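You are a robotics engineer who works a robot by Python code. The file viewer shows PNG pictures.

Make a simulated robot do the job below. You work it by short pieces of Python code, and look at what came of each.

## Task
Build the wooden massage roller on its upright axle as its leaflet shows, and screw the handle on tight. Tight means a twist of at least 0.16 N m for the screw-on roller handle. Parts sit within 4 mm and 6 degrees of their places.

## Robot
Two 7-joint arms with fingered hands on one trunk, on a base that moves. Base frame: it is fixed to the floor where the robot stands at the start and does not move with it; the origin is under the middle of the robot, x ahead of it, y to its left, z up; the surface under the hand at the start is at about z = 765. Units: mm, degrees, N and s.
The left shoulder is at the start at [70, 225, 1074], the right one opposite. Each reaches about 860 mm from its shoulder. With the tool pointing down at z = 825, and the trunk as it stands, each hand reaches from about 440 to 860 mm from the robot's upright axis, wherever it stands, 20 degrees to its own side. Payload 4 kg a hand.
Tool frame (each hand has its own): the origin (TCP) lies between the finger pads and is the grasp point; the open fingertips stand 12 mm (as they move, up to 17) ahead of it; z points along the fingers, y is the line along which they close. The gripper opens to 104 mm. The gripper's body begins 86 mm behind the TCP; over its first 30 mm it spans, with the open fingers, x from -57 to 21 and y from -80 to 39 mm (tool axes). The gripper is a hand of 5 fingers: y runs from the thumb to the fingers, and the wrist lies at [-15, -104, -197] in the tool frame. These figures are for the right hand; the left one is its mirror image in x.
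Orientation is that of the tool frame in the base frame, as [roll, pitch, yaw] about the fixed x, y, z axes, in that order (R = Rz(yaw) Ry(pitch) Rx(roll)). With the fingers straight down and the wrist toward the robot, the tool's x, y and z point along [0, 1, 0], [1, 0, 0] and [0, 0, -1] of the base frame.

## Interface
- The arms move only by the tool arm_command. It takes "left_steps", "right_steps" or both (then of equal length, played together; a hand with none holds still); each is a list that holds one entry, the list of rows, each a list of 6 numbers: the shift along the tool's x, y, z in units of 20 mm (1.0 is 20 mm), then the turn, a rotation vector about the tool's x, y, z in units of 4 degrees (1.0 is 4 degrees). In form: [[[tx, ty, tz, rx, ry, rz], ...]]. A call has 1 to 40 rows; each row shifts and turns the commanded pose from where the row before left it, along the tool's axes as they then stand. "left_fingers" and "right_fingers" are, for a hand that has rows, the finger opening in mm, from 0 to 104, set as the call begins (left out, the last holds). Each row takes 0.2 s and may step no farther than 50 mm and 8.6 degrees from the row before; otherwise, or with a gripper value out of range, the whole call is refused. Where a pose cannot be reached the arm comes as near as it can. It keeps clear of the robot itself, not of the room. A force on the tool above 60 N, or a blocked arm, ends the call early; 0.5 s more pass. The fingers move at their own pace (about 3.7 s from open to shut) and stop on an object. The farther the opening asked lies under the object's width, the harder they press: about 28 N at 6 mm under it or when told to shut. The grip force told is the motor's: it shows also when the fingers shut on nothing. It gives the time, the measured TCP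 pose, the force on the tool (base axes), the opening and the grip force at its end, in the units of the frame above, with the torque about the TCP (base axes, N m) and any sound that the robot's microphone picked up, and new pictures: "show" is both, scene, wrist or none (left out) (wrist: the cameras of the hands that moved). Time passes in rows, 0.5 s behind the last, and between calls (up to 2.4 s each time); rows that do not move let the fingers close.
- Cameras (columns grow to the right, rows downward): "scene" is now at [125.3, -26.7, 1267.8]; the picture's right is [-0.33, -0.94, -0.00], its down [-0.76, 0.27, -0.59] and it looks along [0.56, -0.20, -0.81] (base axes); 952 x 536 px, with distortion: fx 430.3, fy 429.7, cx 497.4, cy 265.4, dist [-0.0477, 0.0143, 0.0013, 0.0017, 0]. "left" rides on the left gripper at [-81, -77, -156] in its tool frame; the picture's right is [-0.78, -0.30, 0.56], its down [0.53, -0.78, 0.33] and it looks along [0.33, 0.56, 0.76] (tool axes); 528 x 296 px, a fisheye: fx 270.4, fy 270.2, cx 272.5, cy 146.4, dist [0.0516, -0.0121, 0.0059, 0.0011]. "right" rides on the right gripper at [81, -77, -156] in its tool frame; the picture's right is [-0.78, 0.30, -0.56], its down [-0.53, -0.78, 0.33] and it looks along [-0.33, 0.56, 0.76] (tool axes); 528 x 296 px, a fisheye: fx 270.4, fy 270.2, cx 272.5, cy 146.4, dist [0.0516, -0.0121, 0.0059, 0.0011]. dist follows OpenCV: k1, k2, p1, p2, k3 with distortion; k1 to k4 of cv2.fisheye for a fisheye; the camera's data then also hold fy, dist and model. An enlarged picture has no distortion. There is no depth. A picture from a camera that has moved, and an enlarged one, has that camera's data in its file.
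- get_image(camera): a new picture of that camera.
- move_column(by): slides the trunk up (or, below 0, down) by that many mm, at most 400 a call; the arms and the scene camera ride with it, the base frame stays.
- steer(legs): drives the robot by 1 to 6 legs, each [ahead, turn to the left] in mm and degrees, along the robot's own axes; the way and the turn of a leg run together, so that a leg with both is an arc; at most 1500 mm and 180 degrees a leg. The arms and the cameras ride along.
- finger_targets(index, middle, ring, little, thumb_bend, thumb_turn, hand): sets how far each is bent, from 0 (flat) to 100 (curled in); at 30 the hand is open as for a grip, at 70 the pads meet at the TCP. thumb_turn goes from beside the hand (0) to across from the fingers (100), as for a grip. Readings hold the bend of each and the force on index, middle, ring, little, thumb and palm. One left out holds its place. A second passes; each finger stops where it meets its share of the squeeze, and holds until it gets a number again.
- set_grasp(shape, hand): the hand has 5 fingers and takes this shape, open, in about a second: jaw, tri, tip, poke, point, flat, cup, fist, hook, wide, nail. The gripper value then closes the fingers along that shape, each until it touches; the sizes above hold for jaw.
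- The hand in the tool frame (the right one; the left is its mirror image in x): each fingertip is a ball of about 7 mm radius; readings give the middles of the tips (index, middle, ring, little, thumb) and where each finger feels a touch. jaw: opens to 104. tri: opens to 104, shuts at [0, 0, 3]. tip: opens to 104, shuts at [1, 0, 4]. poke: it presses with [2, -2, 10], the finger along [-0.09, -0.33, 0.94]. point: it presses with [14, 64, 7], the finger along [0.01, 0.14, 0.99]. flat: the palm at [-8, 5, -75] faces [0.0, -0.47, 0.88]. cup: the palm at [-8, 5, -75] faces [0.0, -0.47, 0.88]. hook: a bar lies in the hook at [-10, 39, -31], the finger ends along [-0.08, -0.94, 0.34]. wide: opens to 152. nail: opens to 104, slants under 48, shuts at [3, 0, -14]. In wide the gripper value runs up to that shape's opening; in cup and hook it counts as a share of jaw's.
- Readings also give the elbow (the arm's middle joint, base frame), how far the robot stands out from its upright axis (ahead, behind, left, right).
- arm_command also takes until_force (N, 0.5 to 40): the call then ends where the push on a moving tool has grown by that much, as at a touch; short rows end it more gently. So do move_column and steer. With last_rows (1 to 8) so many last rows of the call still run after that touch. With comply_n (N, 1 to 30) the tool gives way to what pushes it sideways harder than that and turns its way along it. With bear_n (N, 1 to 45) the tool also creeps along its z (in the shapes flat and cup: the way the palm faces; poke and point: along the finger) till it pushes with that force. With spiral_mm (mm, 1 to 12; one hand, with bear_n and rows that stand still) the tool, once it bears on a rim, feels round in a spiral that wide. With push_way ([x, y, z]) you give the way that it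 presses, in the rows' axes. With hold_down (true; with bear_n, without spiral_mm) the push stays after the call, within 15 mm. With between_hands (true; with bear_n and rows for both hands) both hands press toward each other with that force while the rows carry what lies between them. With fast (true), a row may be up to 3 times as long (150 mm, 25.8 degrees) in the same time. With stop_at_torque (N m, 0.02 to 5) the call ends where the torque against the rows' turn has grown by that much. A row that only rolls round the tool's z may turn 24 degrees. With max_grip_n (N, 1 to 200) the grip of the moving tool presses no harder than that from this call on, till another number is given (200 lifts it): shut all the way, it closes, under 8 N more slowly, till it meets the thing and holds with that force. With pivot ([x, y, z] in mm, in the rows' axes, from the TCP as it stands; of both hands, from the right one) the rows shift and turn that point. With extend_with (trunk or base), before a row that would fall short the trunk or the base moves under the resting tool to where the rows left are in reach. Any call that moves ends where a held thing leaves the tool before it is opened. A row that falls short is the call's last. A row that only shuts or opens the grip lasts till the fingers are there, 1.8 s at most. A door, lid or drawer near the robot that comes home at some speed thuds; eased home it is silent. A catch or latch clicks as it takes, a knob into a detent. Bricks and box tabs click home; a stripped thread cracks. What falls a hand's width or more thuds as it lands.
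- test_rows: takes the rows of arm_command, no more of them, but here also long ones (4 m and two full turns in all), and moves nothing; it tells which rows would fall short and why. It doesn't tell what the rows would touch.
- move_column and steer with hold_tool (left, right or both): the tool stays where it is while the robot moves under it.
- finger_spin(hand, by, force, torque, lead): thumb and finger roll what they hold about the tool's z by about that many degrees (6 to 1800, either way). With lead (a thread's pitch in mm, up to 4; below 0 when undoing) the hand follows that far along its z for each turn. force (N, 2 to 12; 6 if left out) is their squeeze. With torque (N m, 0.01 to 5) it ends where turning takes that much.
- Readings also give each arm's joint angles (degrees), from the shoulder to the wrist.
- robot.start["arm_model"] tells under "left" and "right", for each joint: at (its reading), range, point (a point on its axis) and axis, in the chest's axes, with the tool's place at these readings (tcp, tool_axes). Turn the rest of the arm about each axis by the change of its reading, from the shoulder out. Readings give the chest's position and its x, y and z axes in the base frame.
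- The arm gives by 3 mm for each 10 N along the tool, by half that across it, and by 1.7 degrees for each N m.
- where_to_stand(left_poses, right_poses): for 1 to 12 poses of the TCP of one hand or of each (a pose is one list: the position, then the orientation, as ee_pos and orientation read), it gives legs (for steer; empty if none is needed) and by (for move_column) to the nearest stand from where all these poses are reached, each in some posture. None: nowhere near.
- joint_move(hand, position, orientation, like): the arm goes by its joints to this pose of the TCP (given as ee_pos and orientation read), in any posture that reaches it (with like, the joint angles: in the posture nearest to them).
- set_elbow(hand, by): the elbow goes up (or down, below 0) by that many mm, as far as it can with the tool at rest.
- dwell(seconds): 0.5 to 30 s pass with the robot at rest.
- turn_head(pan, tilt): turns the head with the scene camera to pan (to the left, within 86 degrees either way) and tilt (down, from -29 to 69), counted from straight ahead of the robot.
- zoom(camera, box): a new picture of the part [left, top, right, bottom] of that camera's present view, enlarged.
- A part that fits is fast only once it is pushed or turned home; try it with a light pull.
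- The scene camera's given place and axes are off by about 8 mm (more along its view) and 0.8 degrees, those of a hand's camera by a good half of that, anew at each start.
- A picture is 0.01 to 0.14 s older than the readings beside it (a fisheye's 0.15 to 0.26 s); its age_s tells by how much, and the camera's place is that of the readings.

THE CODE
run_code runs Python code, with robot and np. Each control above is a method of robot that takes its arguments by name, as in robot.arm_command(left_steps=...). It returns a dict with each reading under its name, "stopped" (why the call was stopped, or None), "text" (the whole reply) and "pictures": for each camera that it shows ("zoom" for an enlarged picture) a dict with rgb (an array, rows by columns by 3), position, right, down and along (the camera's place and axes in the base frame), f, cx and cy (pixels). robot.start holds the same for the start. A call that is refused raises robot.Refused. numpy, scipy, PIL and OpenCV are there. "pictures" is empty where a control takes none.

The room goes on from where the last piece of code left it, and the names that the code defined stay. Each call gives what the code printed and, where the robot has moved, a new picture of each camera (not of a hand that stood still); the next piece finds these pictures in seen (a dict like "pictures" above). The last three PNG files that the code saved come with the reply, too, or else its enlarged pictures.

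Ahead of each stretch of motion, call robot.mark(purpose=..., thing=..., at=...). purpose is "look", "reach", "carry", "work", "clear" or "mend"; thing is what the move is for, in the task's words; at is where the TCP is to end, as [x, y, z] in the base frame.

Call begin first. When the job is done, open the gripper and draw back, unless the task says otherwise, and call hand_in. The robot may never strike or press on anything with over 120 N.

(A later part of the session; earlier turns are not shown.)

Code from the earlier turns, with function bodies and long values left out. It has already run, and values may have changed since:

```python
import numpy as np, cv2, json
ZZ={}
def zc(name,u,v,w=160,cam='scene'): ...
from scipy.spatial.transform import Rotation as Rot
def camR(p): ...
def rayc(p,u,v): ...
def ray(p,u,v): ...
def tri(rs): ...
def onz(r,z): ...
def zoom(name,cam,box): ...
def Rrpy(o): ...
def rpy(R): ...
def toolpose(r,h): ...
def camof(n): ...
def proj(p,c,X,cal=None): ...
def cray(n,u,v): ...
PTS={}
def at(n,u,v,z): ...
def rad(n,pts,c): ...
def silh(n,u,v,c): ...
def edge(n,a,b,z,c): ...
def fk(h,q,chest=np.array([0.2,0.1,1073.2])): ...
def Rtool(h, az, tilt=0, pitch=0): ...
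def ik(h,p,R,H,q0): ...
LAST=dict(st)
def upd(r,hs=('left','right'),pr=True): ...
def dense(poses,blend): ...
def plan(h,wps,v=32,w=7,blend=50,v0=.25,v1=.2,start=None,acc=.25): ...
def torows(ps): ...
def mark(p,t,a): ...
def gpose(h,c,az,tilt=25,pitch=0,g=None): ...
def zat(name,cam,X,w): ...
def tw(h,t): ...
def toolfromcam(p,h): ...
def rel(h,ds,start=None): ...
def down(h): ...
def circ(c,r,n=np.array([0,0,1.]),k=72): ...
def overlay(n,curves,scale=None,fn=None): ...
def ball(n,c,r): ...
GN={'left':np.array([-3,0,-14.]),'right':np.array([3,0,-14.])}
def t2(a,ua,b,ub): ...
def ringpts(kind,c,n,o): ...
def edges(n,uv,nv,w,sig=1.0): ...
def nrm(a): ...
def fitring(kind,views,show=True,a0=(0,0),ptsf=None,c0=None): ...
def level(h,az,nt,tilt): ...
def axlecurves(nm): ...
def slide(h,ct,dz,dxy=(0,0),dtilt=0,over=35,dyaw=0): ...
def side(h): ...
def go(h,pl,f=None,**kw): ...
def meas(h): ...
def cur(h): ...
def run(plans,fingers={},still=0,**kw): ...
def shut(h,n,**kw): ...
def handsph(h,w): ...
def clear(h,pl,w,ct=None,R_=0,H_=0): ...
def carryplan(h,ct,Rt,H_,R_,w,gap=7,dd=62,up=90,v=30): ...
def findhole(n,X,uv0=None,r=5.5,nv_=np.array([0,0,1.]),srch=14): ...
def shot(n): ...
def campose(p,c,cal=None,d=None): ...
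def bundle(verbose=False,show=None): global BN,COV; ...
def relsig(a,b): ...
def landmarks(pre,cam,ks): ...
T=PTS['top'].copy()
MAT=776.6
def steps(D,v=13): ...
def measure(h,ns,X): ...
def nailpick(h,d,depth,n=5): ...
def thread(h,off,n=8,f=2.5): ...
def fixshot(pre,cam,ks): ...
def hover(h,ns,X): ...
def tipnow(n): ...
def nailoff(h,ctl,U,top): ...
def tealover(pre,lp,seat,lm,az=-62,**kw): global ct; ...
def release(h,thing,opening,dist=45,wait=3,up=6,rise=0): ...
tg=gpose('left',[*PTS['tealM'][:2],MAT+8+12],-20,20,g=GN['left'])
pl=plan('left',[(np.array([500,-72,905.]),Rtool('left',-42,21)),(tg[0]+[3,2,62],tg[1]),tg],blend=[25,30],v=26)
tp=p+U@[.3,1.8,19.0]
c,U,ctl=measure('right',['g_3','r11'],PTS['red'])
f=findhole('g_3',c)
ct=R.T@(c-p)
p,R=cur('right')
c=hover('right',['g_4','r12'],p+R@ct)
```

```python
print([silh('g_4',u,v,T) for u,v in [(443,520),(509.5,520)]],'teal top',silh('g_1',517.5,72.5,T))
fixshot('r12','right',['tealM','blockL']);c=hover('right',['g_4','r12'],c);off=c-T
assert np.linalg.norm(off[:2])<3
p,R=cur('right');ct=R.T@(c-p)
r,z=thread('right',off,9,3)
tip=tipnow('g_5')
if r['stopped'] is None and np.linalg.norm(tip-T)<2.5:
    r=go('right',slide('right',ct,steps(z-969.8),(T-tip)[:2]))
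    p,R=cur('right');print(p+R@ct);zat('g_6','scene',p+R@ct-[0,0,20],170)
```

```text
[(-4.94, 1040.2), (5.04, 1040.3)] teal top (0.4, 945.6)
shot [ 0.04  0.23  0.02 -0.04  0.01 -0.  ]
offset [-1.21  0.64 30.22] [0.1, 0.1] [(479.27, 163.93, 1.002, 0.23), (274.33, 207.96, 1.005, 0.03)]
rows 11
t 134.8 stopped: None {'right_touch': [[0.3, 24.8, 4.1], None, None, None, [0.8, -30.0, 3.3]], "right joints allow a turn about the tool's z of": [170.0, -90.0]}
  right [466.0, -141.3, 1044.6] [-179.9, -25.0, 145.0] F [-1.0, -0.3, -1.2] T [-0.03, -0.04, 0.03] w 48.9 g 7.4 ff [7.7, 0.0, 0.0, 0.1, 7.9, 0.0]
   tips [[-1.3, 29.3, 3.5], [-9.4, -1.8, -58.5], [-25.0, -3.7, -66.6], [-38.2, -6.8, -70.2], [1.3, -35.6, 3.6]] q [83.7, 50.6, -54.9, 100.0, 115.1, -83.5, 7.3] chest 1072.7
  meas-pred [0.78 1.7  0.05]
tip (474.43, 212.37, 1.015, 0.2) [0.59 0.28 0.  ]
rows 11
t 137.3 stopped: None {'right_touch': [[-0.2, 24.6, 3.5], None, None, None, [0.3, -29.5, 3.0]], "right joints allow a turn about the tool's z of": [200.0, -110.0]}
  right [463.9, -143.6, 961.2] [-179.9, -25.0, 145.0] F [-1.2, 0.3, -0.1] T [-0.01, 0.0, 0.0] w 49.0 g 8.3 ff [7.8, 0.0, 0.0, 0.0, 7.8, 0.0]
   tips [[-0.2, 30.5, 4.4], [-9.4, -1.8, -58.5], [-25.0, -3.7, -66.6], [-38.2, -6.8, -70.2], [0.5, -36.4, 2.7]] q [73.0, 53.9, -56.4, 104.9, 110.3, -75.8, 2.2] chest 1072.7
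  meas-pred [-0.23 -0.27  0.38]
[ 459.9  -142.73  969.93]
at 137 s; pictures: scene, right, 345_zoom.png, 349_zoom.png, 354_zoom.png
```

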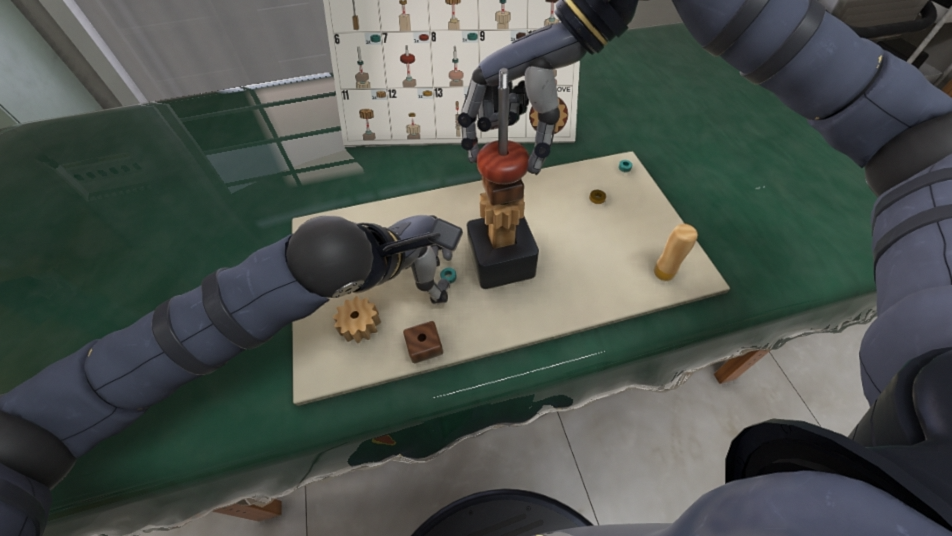

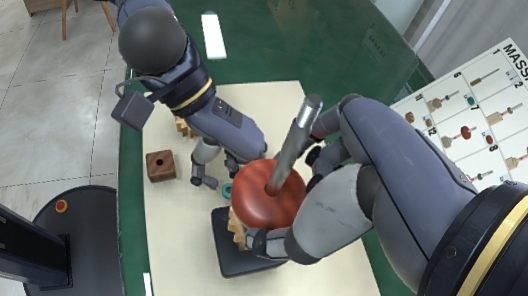

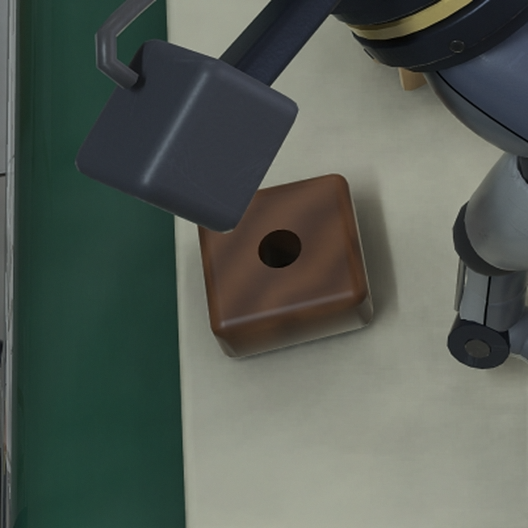

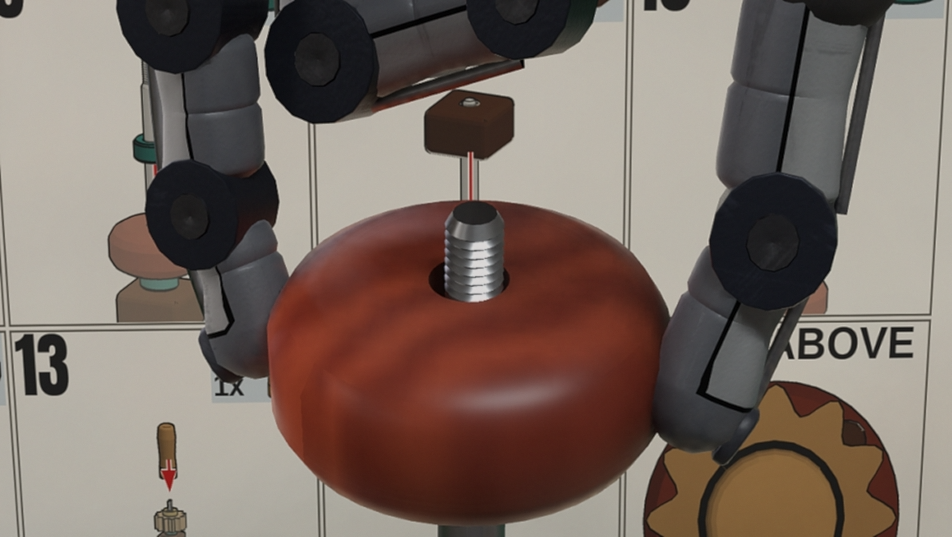

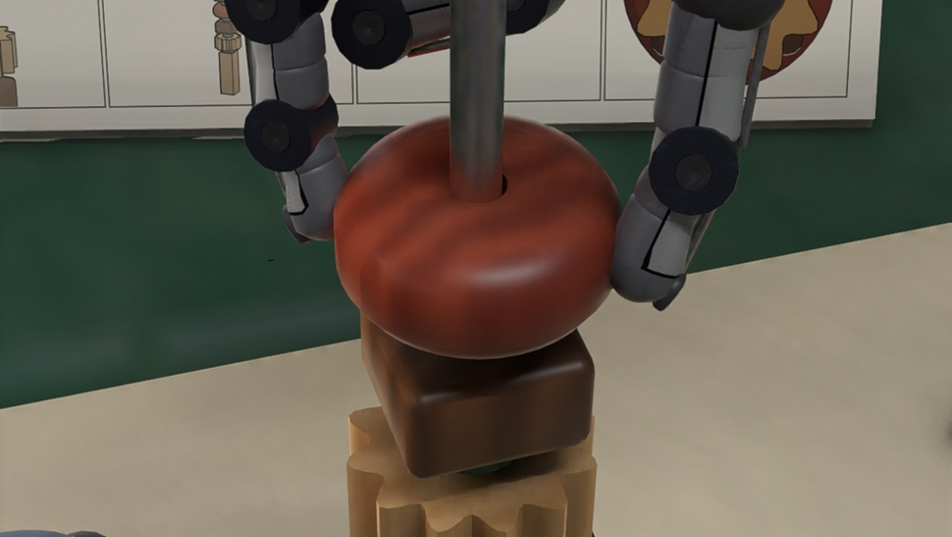

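```python
p,R=cur('right');wp=p+side('right')*55+[0,0,5]
mark('clear','red ball',wp)
r=upd(robot.set_grasp(shape='nail',hand='right'),('right',))
tg=gpose('right',[*PTS['tealR'][:2],MAT+8+12],35,20,g=GN['right'])
mark('reach','teal spacer',tg[0]-[0,0,12])
pl=plan('right',[(wp+side('right')*15,R),(tg[0]+[-6,18,60],tg[1]),tg],blend=[25,40],v=28);print(clear('right',pl,90))
r=go('right',pl,34)
zc('h_1',495,190,220)
zat('h_2','scene',PTS['tealM']+[0,0,10],120);zoom('l19','left',[215,140,315,240])
c,U,ctl=measure('left',['h_2','l19'],PTS['tealM']);d,dep=nailoff('left',ctl,U,1.5)
def byz(h,n,k):
    f=findhole(n,PTS[k]);c=at(n,f[0],f[1],PTS[k][2]);p,R=toolfromcam(ZZ[n],h);return R.T@(c-p)
nailoff('left',byz('left','l19','tealM'),U,1.5)
```

```text
t 138.2 stopped: None {}
  right [463.9, -143.4, 961.3] [-179.9, -25.0, 145.0] F [-0.1, 0.1, 0.1] T [0.03, -0.01, 0.01] w 93.8 g 0.1 ff [0.1, 0.0, 0.0, 0.0, 0.1, 0.0]
   tips [[0.0, 58.6, 2.3], [-9.1, -2.2, -47.8], [-25.0, -5.7, -57.9], [-37.2, -7.8, -65.9], [0.6, -56.9, 2.1]] q [73.0, 53.9, -56.4, 104.8, 110.4, -75.9, 2.2] chest 1072.7
[16, 25, 40, 58, 76, 90, 104, 122, 142, 163, 185, 203, 221, 235, 245, 250, 253]
rows 17
t 142.0 stopped: None {"right joints allow a turn about the tool's z of": [170.0, -40.0]}
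  right [575.1, -404.3, 782.6] [-179.8, -19.9, 125.0] F [-0.4, -0.1, 0.0] T [0.0, 0.02, 0.0] w 35.1 g 0.0 ff [0.0, 0.0, 0.0, 0.0, 0.0, 0.1]
   tips [[1.9, 24.4, -13.0], [-9.3, -3.9, -46.8], [-25.1, -6.5, -55.9], [-36.9, -8.1, -62.3], [0.8, -24.3, -14.1]] q [57.3, 59.5, -55.9, 62.1, 111.9, -69.1, -38.5] chest 1072.9
  meas-pred [-0.65 -0.09 -0.13]
[(485.48, 301.52, 1.003, 0.06), (277.13, 283.51, 1.003, 0.02)] (array([459.45, -65.03, 783.77]), [0.2, 0.2])
az -20.0 tips rel. part [[ -0.2   22.71 -12.86]
 [  1.58 -26.49 -13.02]] in tool [ 1.68  1.78 -2.2 ]
shift [ 0.19  2.48 13.16]
shift [-0.45  1.16 10.31]
at 142 s; pictures: scene, right, 360_zoom.png, 362_zoom.png, 363_zoom.png
```

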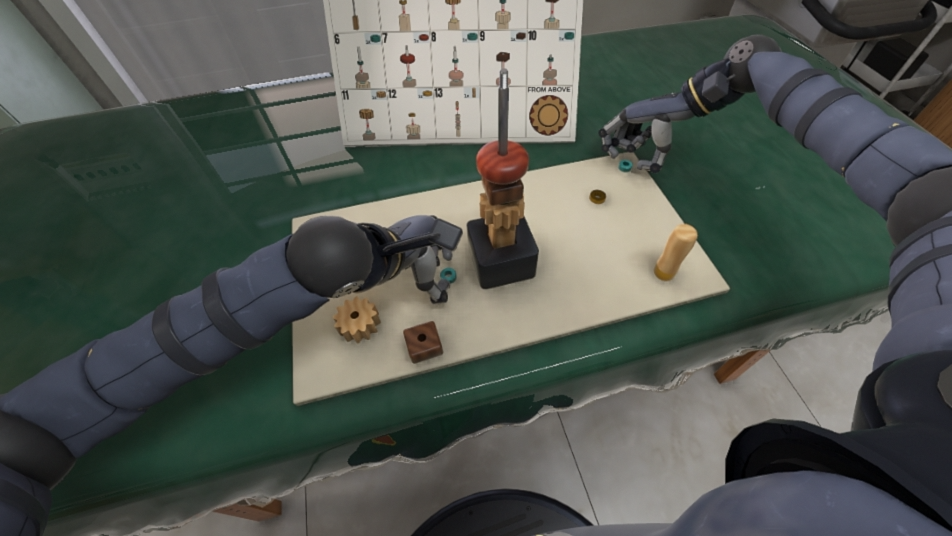

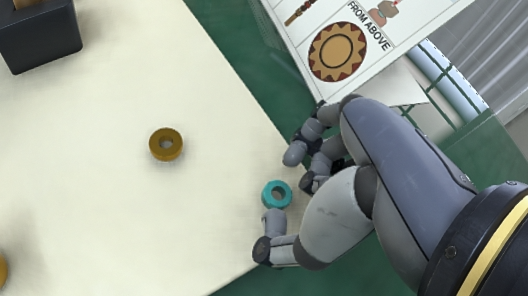

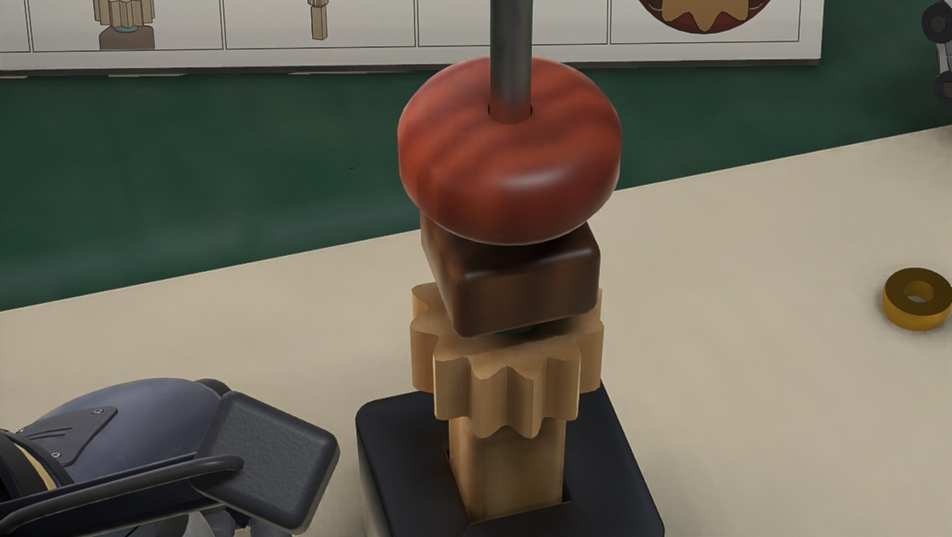

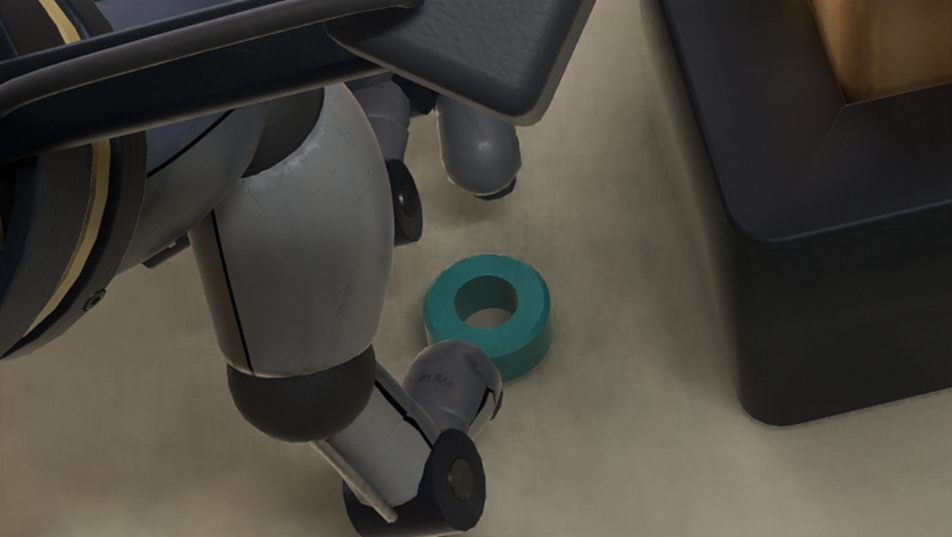

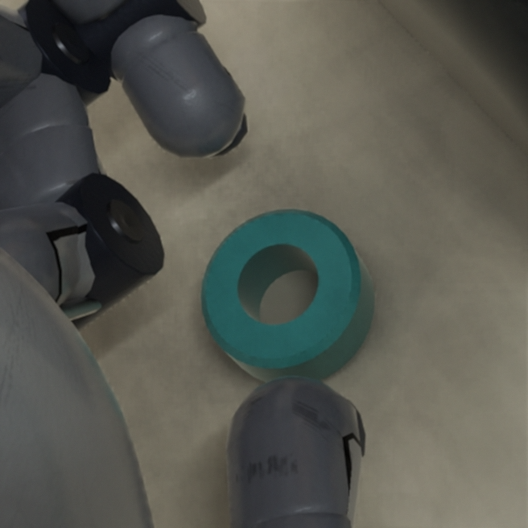

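```python
STACK=969.5
def clear(h,pl,w,ct=None,R_=0,H_=0):
    L=handsph(h,w);out=[]
    if LAST[h+'_shape']=='nail' and w<50:
        a=w/2+7.5;s=1 if h=='right' else -1
        L[:5]=[[3*s,a,-14,8],[3*s,-a,-15,9],[3*s,a+19,-22,11],[2*s,-a-24,-15,13],[4*s,a+27,-45,12]]
    def dist(X,r,z): return np.hypot(np.maximum(np.linalg.norm(X[:,:2]-T[:2],axis=1)-r,0),np.maximum(X[:,2]-z,0))
    for (pa,Ra),(pb,Rb) in zip(pl[:-1],pl[1:]):
        m=1e9
        for f in (.33,.66,1):
            X=(pa+L[:,:3]@Ra.T)*(1-f)+(pb+L[:,:3]@Rb.T)*f
            m=min(m,(np.minimum(dist(X,5,T[2]),dist(X,27.5,STACK))-L[:,3]).min())
            if ct is not None:
                c=((pa+Ra@ct)*(1-f)+(pb+Rb@ct)*f)[None];m=min(m,dist(c,5+R_,T[2]+H_)[0],dist(c,27.5+R_,STACK+H_)[0])
        out.append(round(float(m)))
    return out
mark('reach','teal spacer',cur('left')[0]-[0,0,11])
r=nailpick('left',U@[-.6,.5,0],11.3)
zat('h_3','scene',PTS['tealM']+[0,0,10],120);zoom('l20','left',[215,140,315,240])
f=findhole('l20',PTS['tealM']);print(f);assert np.hypot(f[0]-252,f[1]-258)<12 and 14<r['left_width']<22
ct=np.array([-3.2,-.3,-14.3]);pl=carryplan('left',ct,Rtool('left',-55,20.3),10,11,17,gap=6,dd=70,up=150)
assert min(clear('left',pl,17,ct,11,10)[:-3])>10
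mark('carry','teal spacer',np.r_[T[:2],966])
def tealover(h,pl,pre,lp,lm):
    r=go(h,pl)
    zat(pre,'scene',T+[0,0,8],120);zoom(lp,h,[215,140,315,240] if h=='left' else [230,140,330,240]);fixshot(lp,h,lm)
    p,R=cur(h);cc=hover(h,[pre,lp],p+R@ct)
    c,n,uv=fitring('teal',{k:findhole(k,cc)[:2] for k in [pre,lp]},False)
    for nm in [pre,lp]: overlay(nm,axlecurves(nm)+[circ(cc,5.5,n)])
    return cc,n
c,n=tealover('left',pl,'h_4','l21',['washR'])
```

```text
rows 10
t 144.4 stopped: stopped in row 9 (left hand): the force on the tool changed by as much as was asked; the commanded pose now lies on the row's line, as far along as the tool got {'left_touch': [None, None, None, None, [2.8, -27.5, -6.1]], "left joints allow a turn about the tool's z of": [210.0, -120.0], 'stopped in row 9 (left hand)': "the force on the tool changed by as much as was asked; the commanded pose now lies on the row's line, as far along as the tool got"}
  left [459.1, -67.9, 772.2] [-180.0, 20.1, 70.0] F [0.0, 0.8, 1.2] T [0.03, 0.02, -0.04] w 34.5 g 0.0 ff [0.0, 0.0, 0.0, 0.1, 0.7, 0.0]
   tips [[-2.9, 24.5, -14.2], [7.9, -3.7, -47.1], [24.9, -7.2, -56.2], [37.2, -8.7, -62.1], [-2.5, -24.6, -15.2]] q [53.7, 24.2, -73.3, 113.3, 34.6, -68.8, 69.5] chest 1072.8
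  meas-pred [ 0.58 -0.14  4.09]
rows 1
t 146.3 stopped: None {'left_touch': [[-1.9, 10.6, -11.8], None, None, None, [-2.5, -13.8, -12.8]], "left joints allow a turn about the tool's z of": [210.0, -120.0]}
  left [458.5, -67.8, 771.0] [179.9, 20.1, 69.9] F [-1.5, 0.3, 2.8] T [0.0, -0.01, -0.03] w 16.5 g 5.8 ff [5.2, 0.0, 0.0, 0.1, 7.5, 0.1]
   tips [[-2.6, 15.5, -12.5], [8.4, -2.7, -54.9], [24.8, -7.1, -64.0], [37.1, -7.1, -67.9], [-3.4, -16.6, -15.0]] q [53.5, 24.3, -73.3, 113.5, 34.4, -68.8, 69.6] chest 1072.9
  meas-pred [-0.05  0.13 -0.5 ]
(250.58, 253.15, 1.006, 0.06)
clearance [36, 36, 36, 35, 35, 34, 32, 30, 28, 33, 41, 37, 37, 31, 20, 17, 9, 6]
rows 18
t 150.2 stopped: None {'left_touch': [[-2.3, 9.4, -12.8], None, None, None, [-2.8, -11.1, -14.5]], "left joints allow a turn about the tool's z of": [90.0, -110.0]}
  left [459.8, -145.8, 1063.0] [-179.8, 20.2, 35.2] F [0.9, 0.2, 0.3] T [-0.01, -0.02, 0.02] w 16.4 g 4.8 ff [4.8, 0.1, 0.1, 0.1, 4.8, 0.0]
   tips [[-2.6, 15.5, -12.5], [8.0, -2.9, -56.1], [25.1, -4.5, -64.5], [37.2, -6.8, -69.2], [-3.4, -16.6, -15.0]] q [86.7, 4.1, -54.0, 86.6, 83.5, -84.1, 31.4] chest 1072.7
  meas-pred [ 0.38 -0.88 -1.85]
shot [-0.54 -0.15  0.06  0.03 -0.1  -0.  ]
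offset [ 1.58 -1.63 14.08] [0.1, 0.1] [(488.97, 208.2, 0.991, 0.26), (251.92, 253.25, 0.996, 0.22)]
lean of normal toward x,y [ 0.68 -0.44] centre [ 461.97 -144.47 1077.  ] [0.1, 0.1] depth [-2.21 -1.4 ] med res 0.22 {'h_4': array([488.99, 208.12]), 'l21': array([251.72, 252.99])}
at 150 s; pictures: scene, left, ov_h_4.png, ov_l21.png
```

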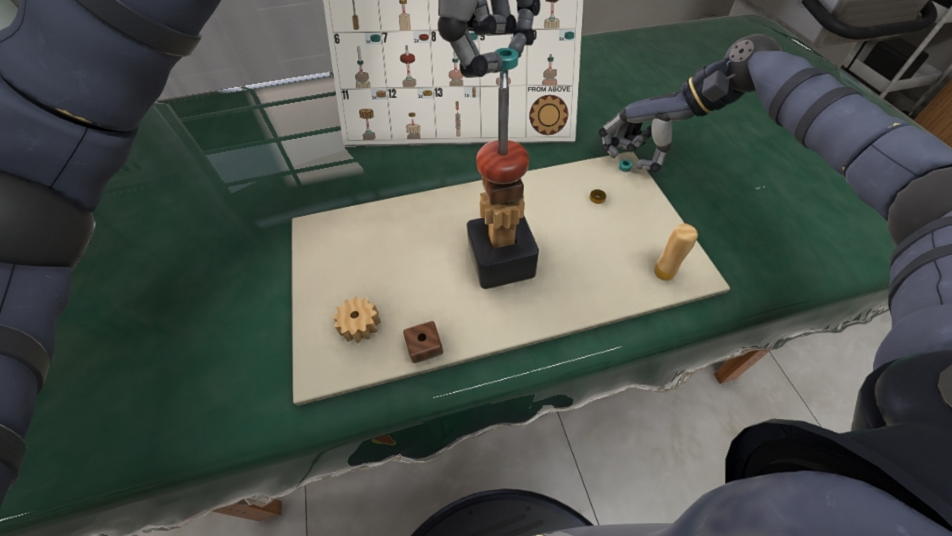

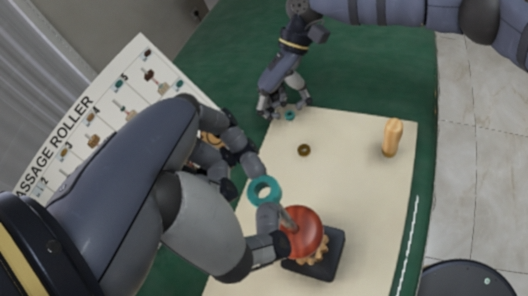

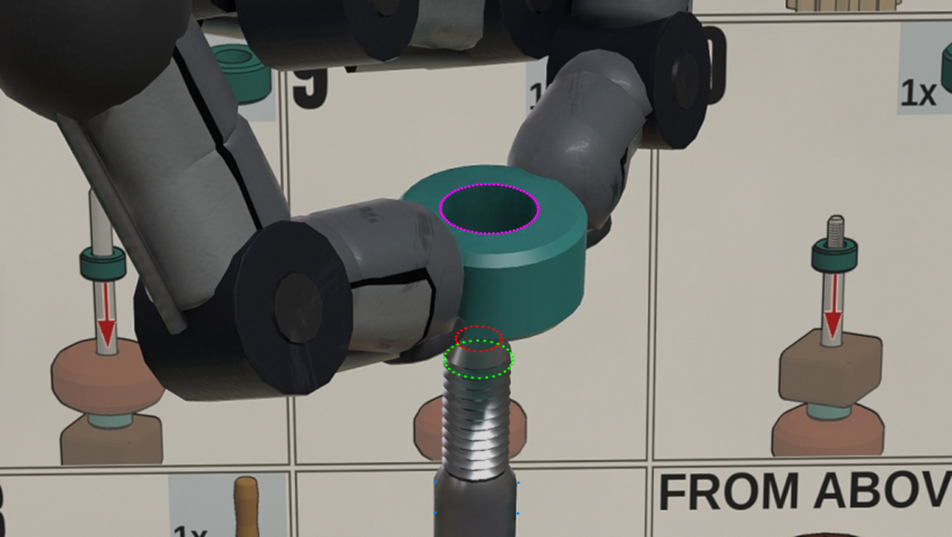

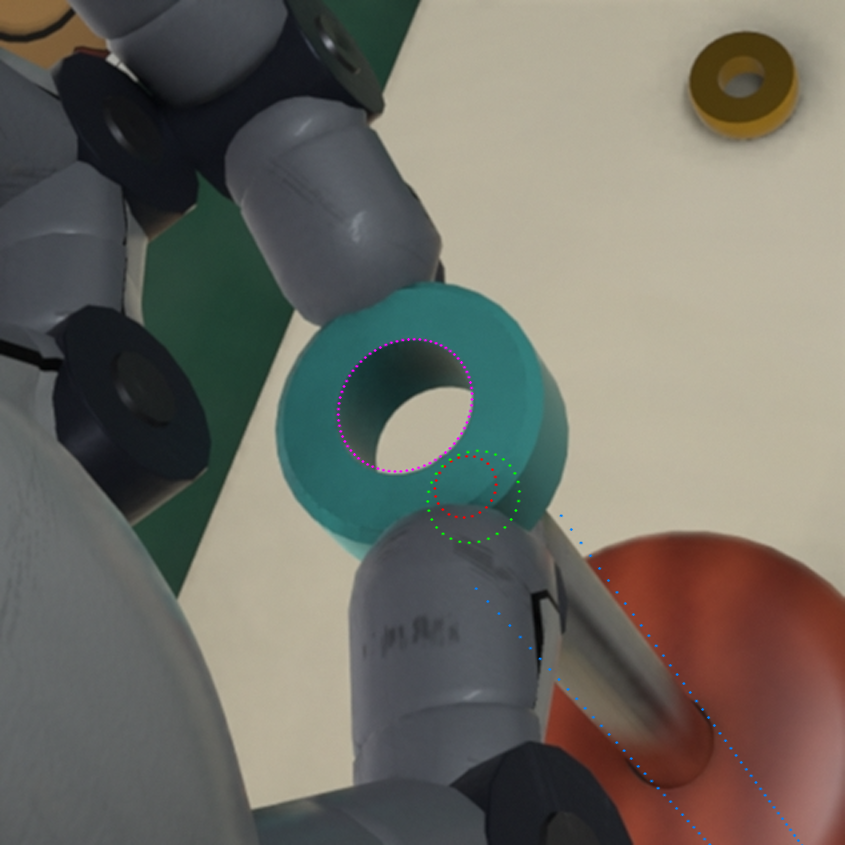

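```python
Tt=t2('h_4',proj(ZZ['h_4'],'scene',T)+[-2,0],'l21',proj(ZZ['l21'],'left',T)+[-5,1]);off=c-Tt[0];print(Tt,off)
off=.8*off+.2*(c-T);assert np.linalg.norm(off[:2])<2.6
zr=silh('h_1',510,110.5,T);print('red top',zr)
p,R=cur('left');ct=R.T@(T+off-p)
r,z=thread('left',off)
tip=tipnow('h_5')
if r['stopped'] is None and np.linalg.norm(tip-T)<2.5:
    r=go('left',slide('left',ct,steps(z-980.5),(T-tip)[:2],3))
    p,R=cur('left');print(p+R@ct);zat('h_6','scene',p+R@ct,140)
```

```text
(array([ 461.11, -142.82, 1062.53]), [0.1, 0.1]) [ 0.8  -1.69 14.51]
red top (-0.26, 970.1)
rows 10
t 152.6 stopped: None {'left_touch': [[-1.9, 9.7, -12.1], None, None, None, [-4.2, -12.2, -14.3]], "left joints allow a turn about the tool's z of": [100.0, -110.0]}
  left [457.7, -143.9, 1024.6] [-179.8, 20.2, 35.2] F [0.2, 0.3, 0.3] T [0.02, 0.02, 0.04] w 16.8 g 5.2 ff [5.7, 0.1, 0.0, 0.1, 5.5, 0.1]
   tips [[-3.1, 14.3, -14.1], [8.0, -2.9, -56.1], [25.1, -4.5, -64.5], [37.2, -6.8, -69.2], [-4.1, -16.5, -14.3]] q [82.8, 6.2, -56.7, 90.5, 81.5, -81.1, 31.7] chest 1072.7
  meas-pred [-0.37 -1.05 -2.99]
tip (477.26, 219.51, 1.039, 0.11) [-1.17  0.44  0.  ]
rows 10
t 154.7 stopped: None {'left_touch': [[-1.9, 8.9, -12.2], None, None, None, [-4.6, -11.9, -13.3]], "left joints allow a turn about the tool's z of": [100.0, -120.0]}
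  left [459.6, -145.0, 964.3] [-179.8, 23.0, 35.3] F [0.3, -0.1, -0.8] T [0.02, 0.02, -0.03] w 16.8 g 5.3 ff [5.6, 0.1, 0.0, 0.0, 5.5, 0.1]
   tips [[-3.1, 14.3, -14.1], [8.0, -2.9, -56.1], [25.1, -4.5, -64.5], [37.2, -6.8, -69.2], [-3.0, -17.1, -14.8]] q [74.9, 8.3, -58.9, 92.8, 78.6, -76.2, 30.0] chest 1072.7
  meas-pred [ 1.03  0.33 -1.98]
[ 461.69 -143.56  979.01]
at 155 s; pictures: scene, left, 384_zoom.png, 389_zoom.png
```

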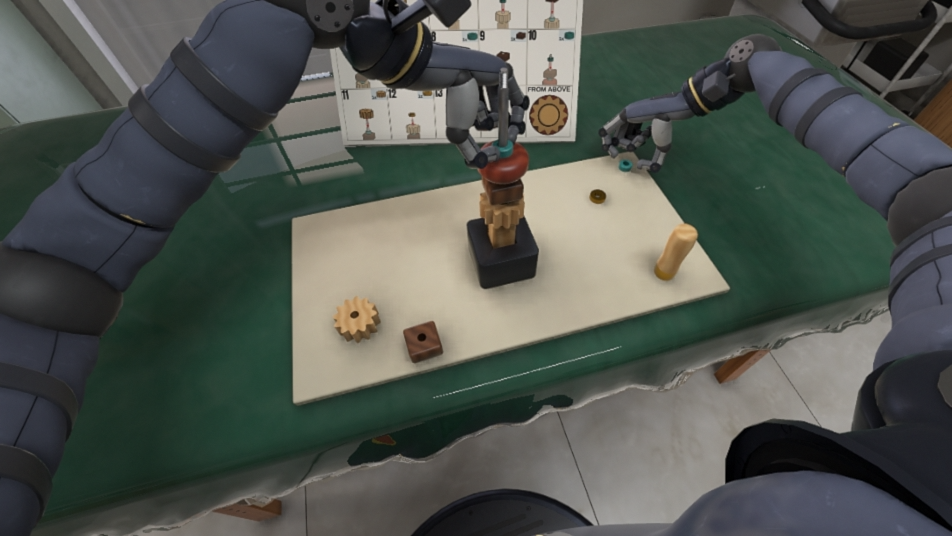

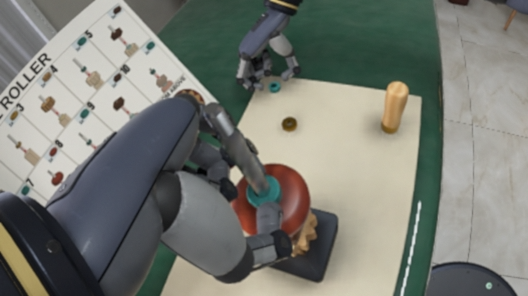

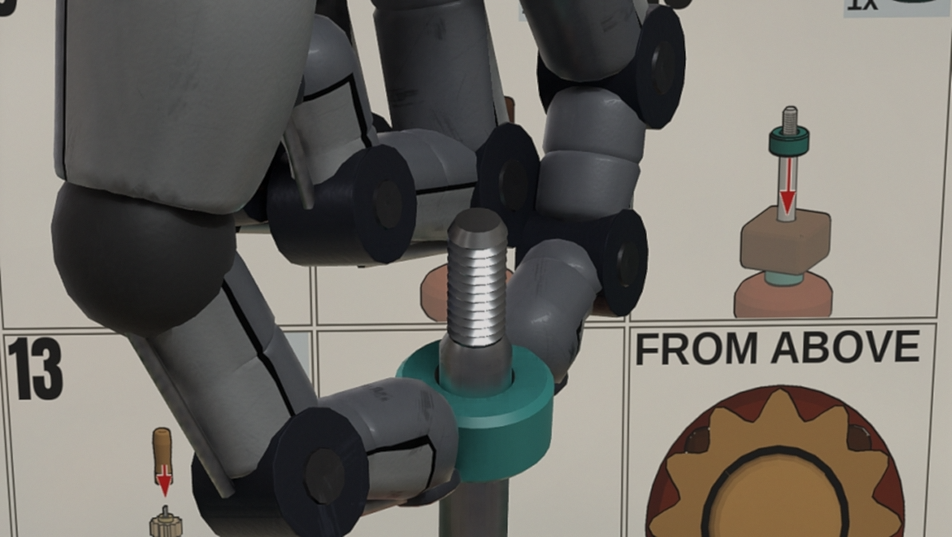

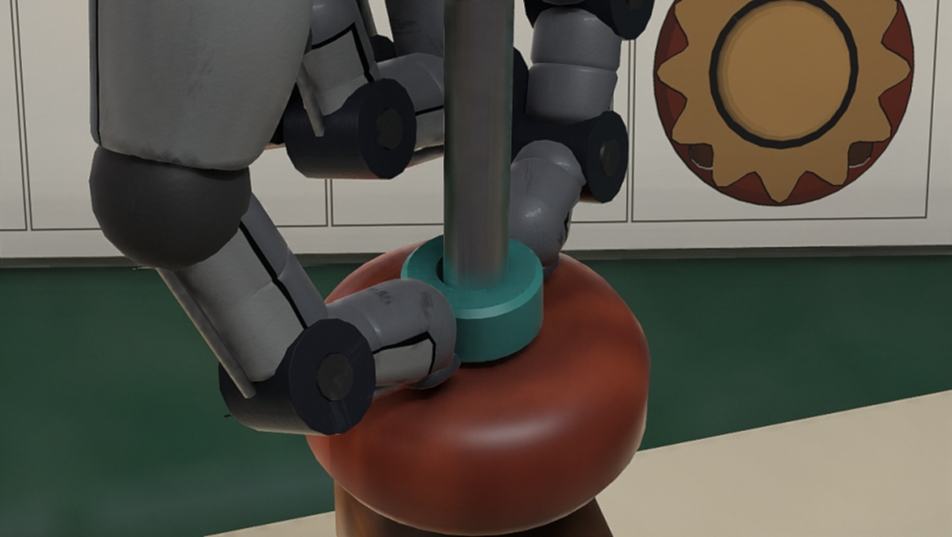

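```python
STACK=980
print(ik('left',np.array([462,-143,1100.]),Rtool('left',-93.4,25),1073,np.array(LAST['left_joint angles'])))
r=release('left','teal spacer',34,dist=52,rise=1.5,up=8)
tg=gpose('left',[*PTS['blockL'][:2],MAT+24+8],-89.4,25)
mark('reach','dark block',tg[0]-[0,0,18])
r=upd(robot.set_grasp(shape='tip',hand='left'),('left',))
pl=plan('left',[(np.array([495,-35,955.]),Rtool('left',-62,24)),(tg[0]+[12,4,62],tg[1]),tg],blend=[45,35],v=28);cl=clear('left',pl,104);print(cl);assert min(cl)>10
r=go('left',pl,56)
zc('i_1',495,170,220)
zat('i_2','scene',PTS['blockL']+[0,0,5],150);zoom('l22','left',[205,130,345,270])
c,U,ctl=measure('left',['i_2','l22'],PTS['blockL']);print(byz('left','l22','blockL'))
```

```text
(array([102.08,  -4.78, -67.92,  49.49, 125.1 , -92.56, -19.72]), np.float64(0.0018759302624841686), array([ 388.32,  179.27, 1148.92]))
rows 9
t 157.7 stopped: None {"left joints allow a turn about the tool's z of": [90.0, -130.0]}
  left [501.8, -113.9, 974.1] [-179.9, 23.0, 35.3] F [-0.5, -0.6, -0.7] T [0.03, 0.02, -0.03] w 33.5 g 0.1 ff [0.1, 0.0, 0.0, 0.0, 0.0, 0.0]
   tips [[-1.8, 24.2, -14.4], [7.5, -4.2, -47.8], [24.6, -7.5, -55.6], [36.6, -8.2, -61.8], [-1.8, -24.8, -15.4]] q [75.9, 10.3, -56.1, 86.1, 82.4, -77.7, 21.4] chest 1072.7
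  meas-pred [-0.06  0.58  0.71]
t 158.6 stopped: None {}
  left [501.5, -114.1, 973.8] [-179.8, 23.0, 35.3] F [0.4, -0.3, -0.1] T [0.03, 0.0, 0.01] w 95.1 g 0.0 ff [0.1, 0.1, 0.0, 0.1, 0.1, 0.0]
   tips [[-0.2, 55.1, 3.6], [7.5, -4.2, -47.8], [24.6, -7.5, -55.6], [36.6, -8.2, -61.8], [-1.3, -59.3, 2.3]] q [75.9, 10.3, -56.2, 86.1, 82.4, -77.7, 21.5] chest 1072.7
[39, 35, 34, 33, 28, 14, 9, 11, 25, 41, 49, 51, 52]
Traceback (most recent call last):
  File "code58", line 8, in <module>
    pl=plan('left',[(np.array([495,-35,955.]),Rtool('left',-62,24)),(tg[0]+[12,4,62],tg[1]),tg],blend=[45,35],v=28);cl=clear('left',pl,104);print(cl);assert min(cl)>10
                                                                                                                                                             ^^^^^^^^^^
AssertionError
at 159 s; pictures: scene, left
```

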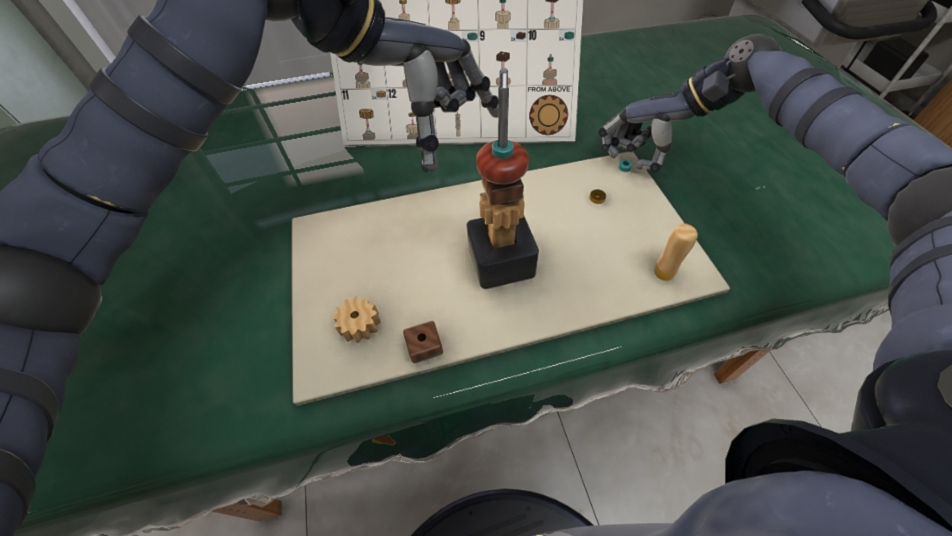

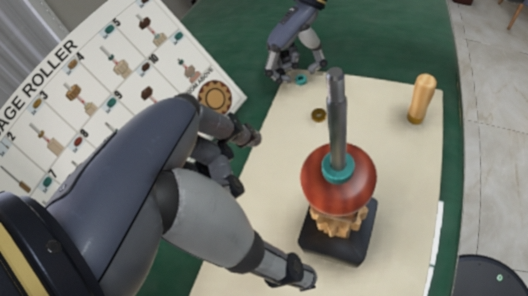

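```python
pl=plan('left',[(np.array([492,-12,950.]),Rtool('left',-62,24)),(tg[0]+[12,8,62],tg[1]),tg],blend=[45,35],v=28);cl=clear('left',pl,104);print(cl);assert min(cl)>15
r=go('left',pl,56)
zc('i_1',495,170,220)
zat('i_2','scene',PTS['blockL']+[0,0,5],150);zoom('l22','left',[205,130,345,270])
c,U,ctl=measure('left',['i_2','l22'],PTS['blockL']);print(byz('left','l22','blockL'))
```

```text
[39, 36, 34, 36, 42, 41, 26, 21, 22, 33, 44, 50, 52, 52]
rows 14
t 162.0 stopped: None {"left joints allow a turn about the tool's z of": [150.0, -210.0]}
  left [371.3, -9.6, 812.8] [-179.9, 25.0, 0.9] F [0.5, 0.1, 0.8] T [-0.03, 0.04, -0.01] w 56.3 g 0.0 ff [0.1, 0.0, 0.0, 0.0, 0.0, 0.1]
   tips [[0.1, 34.6, 3.5], [9.2, -2.9, -46.5], [25.7, -6.7, -54.8], [36.4, -8.1, -62.0], [-0.6, -35.7, 2.7]] q [52.3, 25.8, -58.2, 104.0, 93.8, -81.8, -14.0] chest 1073.5
  meas-pred [ 0.06 -0.82  0.2 ]
[(484.52, 280.4, 0.994, 0.05), (267.95, 252.07, 0.975, 0.08)] (array([367.16,  -9.42, 802.91]), [0.7, 0.7])
az -89.2 tips rel. part [[  1.06  35.4   -5.61]
 [  0.76 -34.89  -6.79]] in tool [ 1.54 -0.79  9.11]
[ 3.09  0.84 11.14]
at 162 s; pictures: scene, left, 398_zoom.png, 400_zoom.png, 401_zoom.png
```

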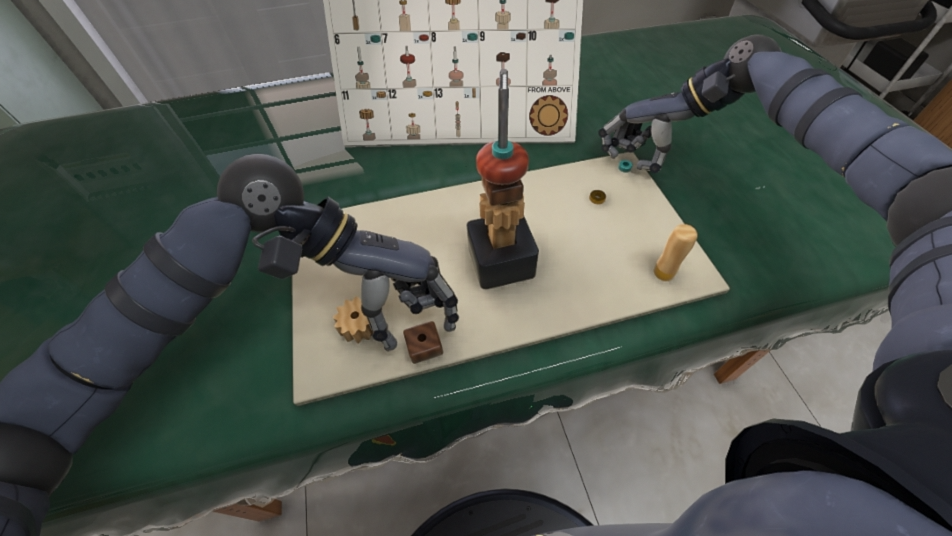

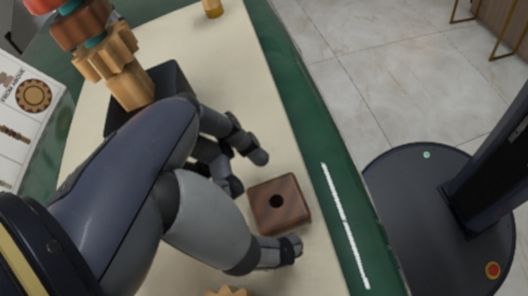

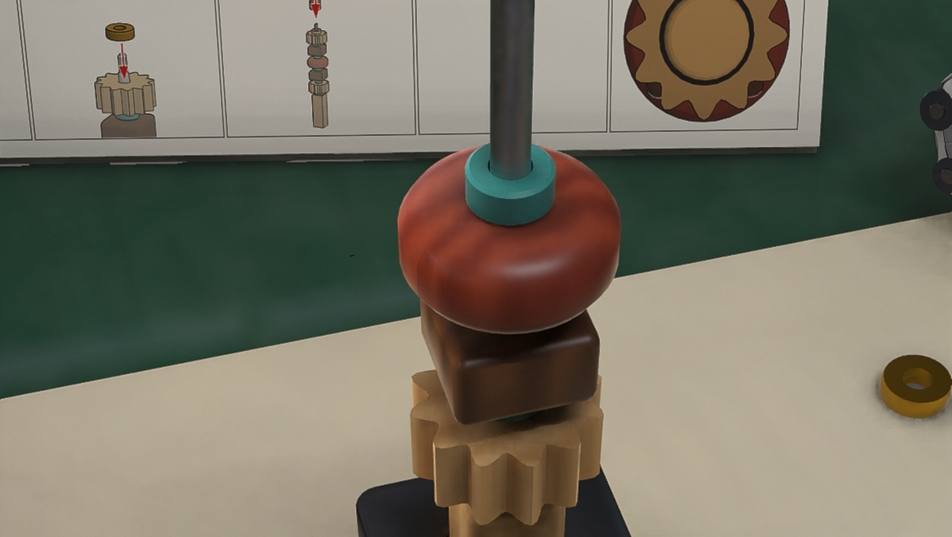

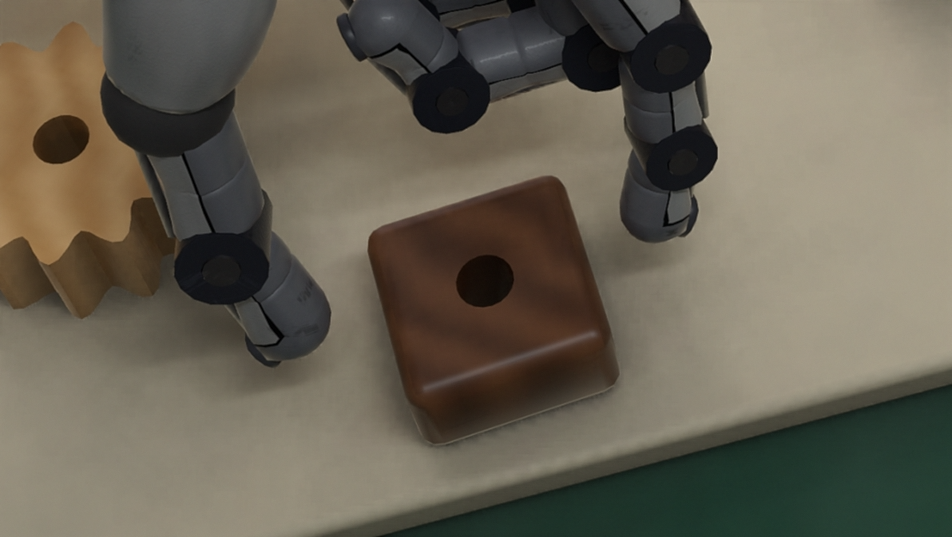

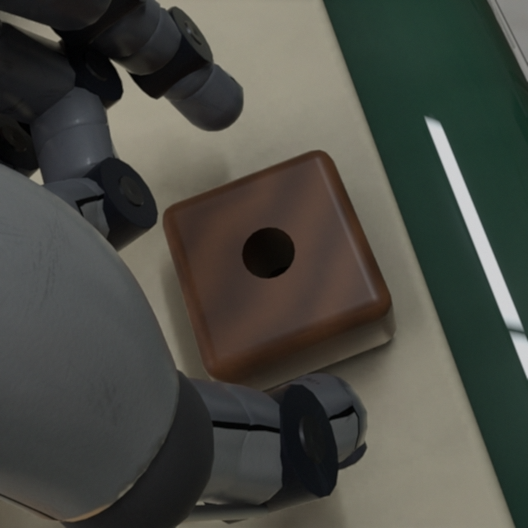

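```python
p,R=cur('left');tp=p+U@[-.7,.7,17.6]
mark('reach','dark block',tp)
r=go('left',plan('left',[(tp,R)],v=10))
r=shut('left',8)
zat('i_3','scene',PTS['blockL']+[0,0,5],150);zoom('l23','left',[205,130,345,270])
c,U,ctl=measure('left',['i_3','l23'],PTS['blockL'])
assert 30<r['left_width']<41 and r['left_grasp_force']>4
p,R=cur('left');f=findhole('i_3',c);c=at('i_3',f[0],f[1],MAT+24);ct=R.T@(c-p);print(ct,ctl)
Rt=Rot.from_euler('z',-93.0+89.4,degrees=True).as_matrix()@R
pl=carryplan('left',ct,Rt,24,25,38,dd=85);assert min(clear('left',pl,38,ct,25,24)[:-2])>12
mark('carry','dark block',np.r_[T[:2],1004]-Rt@ct)
r=go('left',pl)
zat('i_4','scene',T+[0,0,15],150);zoom('l24','left',[205,130,345,270])
p,R=cur('left');c=hover('left',['i_4','l24'],p+R@ct)
```

```text
rows 5
t 163.3 stopped: None {"left joints allow a turn about the tool's z of": [150.0, -210.0]}
  left [370.6, -9.4, 793.8] [-179.9, 25.0, 0.9] F [0.5, -1.2, -0.5] T [-0.03, 0.02, -0.03] w 56.3 g 0.0 ff [0.1, 0.0, 0.0, 0.0, 0.0, 0.1]
   tips [[0.1, 34.6, 3.5], [9.2, -2.9, -46.5], [25.7, -6.7, -54.8], [36.4, -8.1, -62.0], [-0.6, -35.7, 2.7]] q [50.7, 25.9, -59.1, 103.0, 92.6, -80.7, -15.9] chest 1073.5
  meas-pred [ 0.75  1.17 -0.8 ]
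rows 1
t 165.0 stopped: None {'left_mean force': [0.1, 0.02, 0.03], 'left_touch': [[-0.1, 17.6, 4.4], None, None, None, [-0.6, -21.7, 3.4]], 'right_mean force': [0.16, -0.04, -0.09], "left joints allow a turn about the tool's z of": [150.0, -210.0]}
  left [370.5, -9.4, 793.9] [-179.9, 25.0, 0.9] F [0.5, 0.3, 0.3] T [-0.04, -0.03, -0.03] w 33.7 g 7.4 ff [7.3, 0.0, 0.0, 0.0, 7.5, 0.1]
   tips [[0.4, 23.1, 4.1], [9.2, -3.5, -53.0], [25.1, -6.7, -61.3], [36.6, -7.5, -67.0], [-0.6, -26.4, 2.3]] q [50.7, 25.9, -59.1, 103.0, 92.5, -80.7, -15.9] chest 1073.5
  meas-pred [ 0.38  0.81 -0.46]
[(477.52, 276.14, 0.995, 0.01), (251.16, 226.69, 0.993, 0.01)] (array([368.63,  -7.71, 800.66]), [0.1, 0.1])
az -89.2 tips rel. part [[ -0.06  24.02  10.92]
 [ -0.21 -25.47   8.73]] in tool [-4.12 -0.95 -5.77]
[-3.89 -1.86 -5.36] [-4.12 -0.95 -5.77]
clearance [75, 75, 75, 74, 72, 67, 60, 52, 51, 52, 47, 46, 48, 44, 24, 20, 18, 10, 7]
rows 19
t 169.3 stopped: None {'left_touch': [[-0.1, 18.1, 4.2], None, None, None, [-0.4, -21.6, 2.3]], "left joints allow a turn about the tool's z of": [30.0, -110.0]}
  left [460.7, -146.2, 1088.5] [-180.0, 25.0, -3.0] F [0.0, -0.1, 0.5] T [0.01, 0.03, 0.01] w 33.6 g 7.6 ff [8.0, 0.0, 0.0, 0.0, 8.0, 0.0]
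   tips [[0.4, 23.1, 4.1], [8.4, -3.3, -59.6], [25.1, -4.7, -65.8], [36.5, -6.4, -69.9], [-0.6, -26.4, 2.3]] q [100.0, -4.3, -67.3, 51.9, 123.1, -91.3, -18.7] chest 1073.9
  meas-pred [-0.59 -0.41  0.02]
offset [-0.55 -0.66 30.44] [0.1, 0.1] [(485.67, 157.11, 1.0, 0.03), (251.8, 226.83, 0.99, 0.01)]
at 169 s; pictures: scene, left, 410_zoom.png, 415_zoom.png, 416_zoom.png
```

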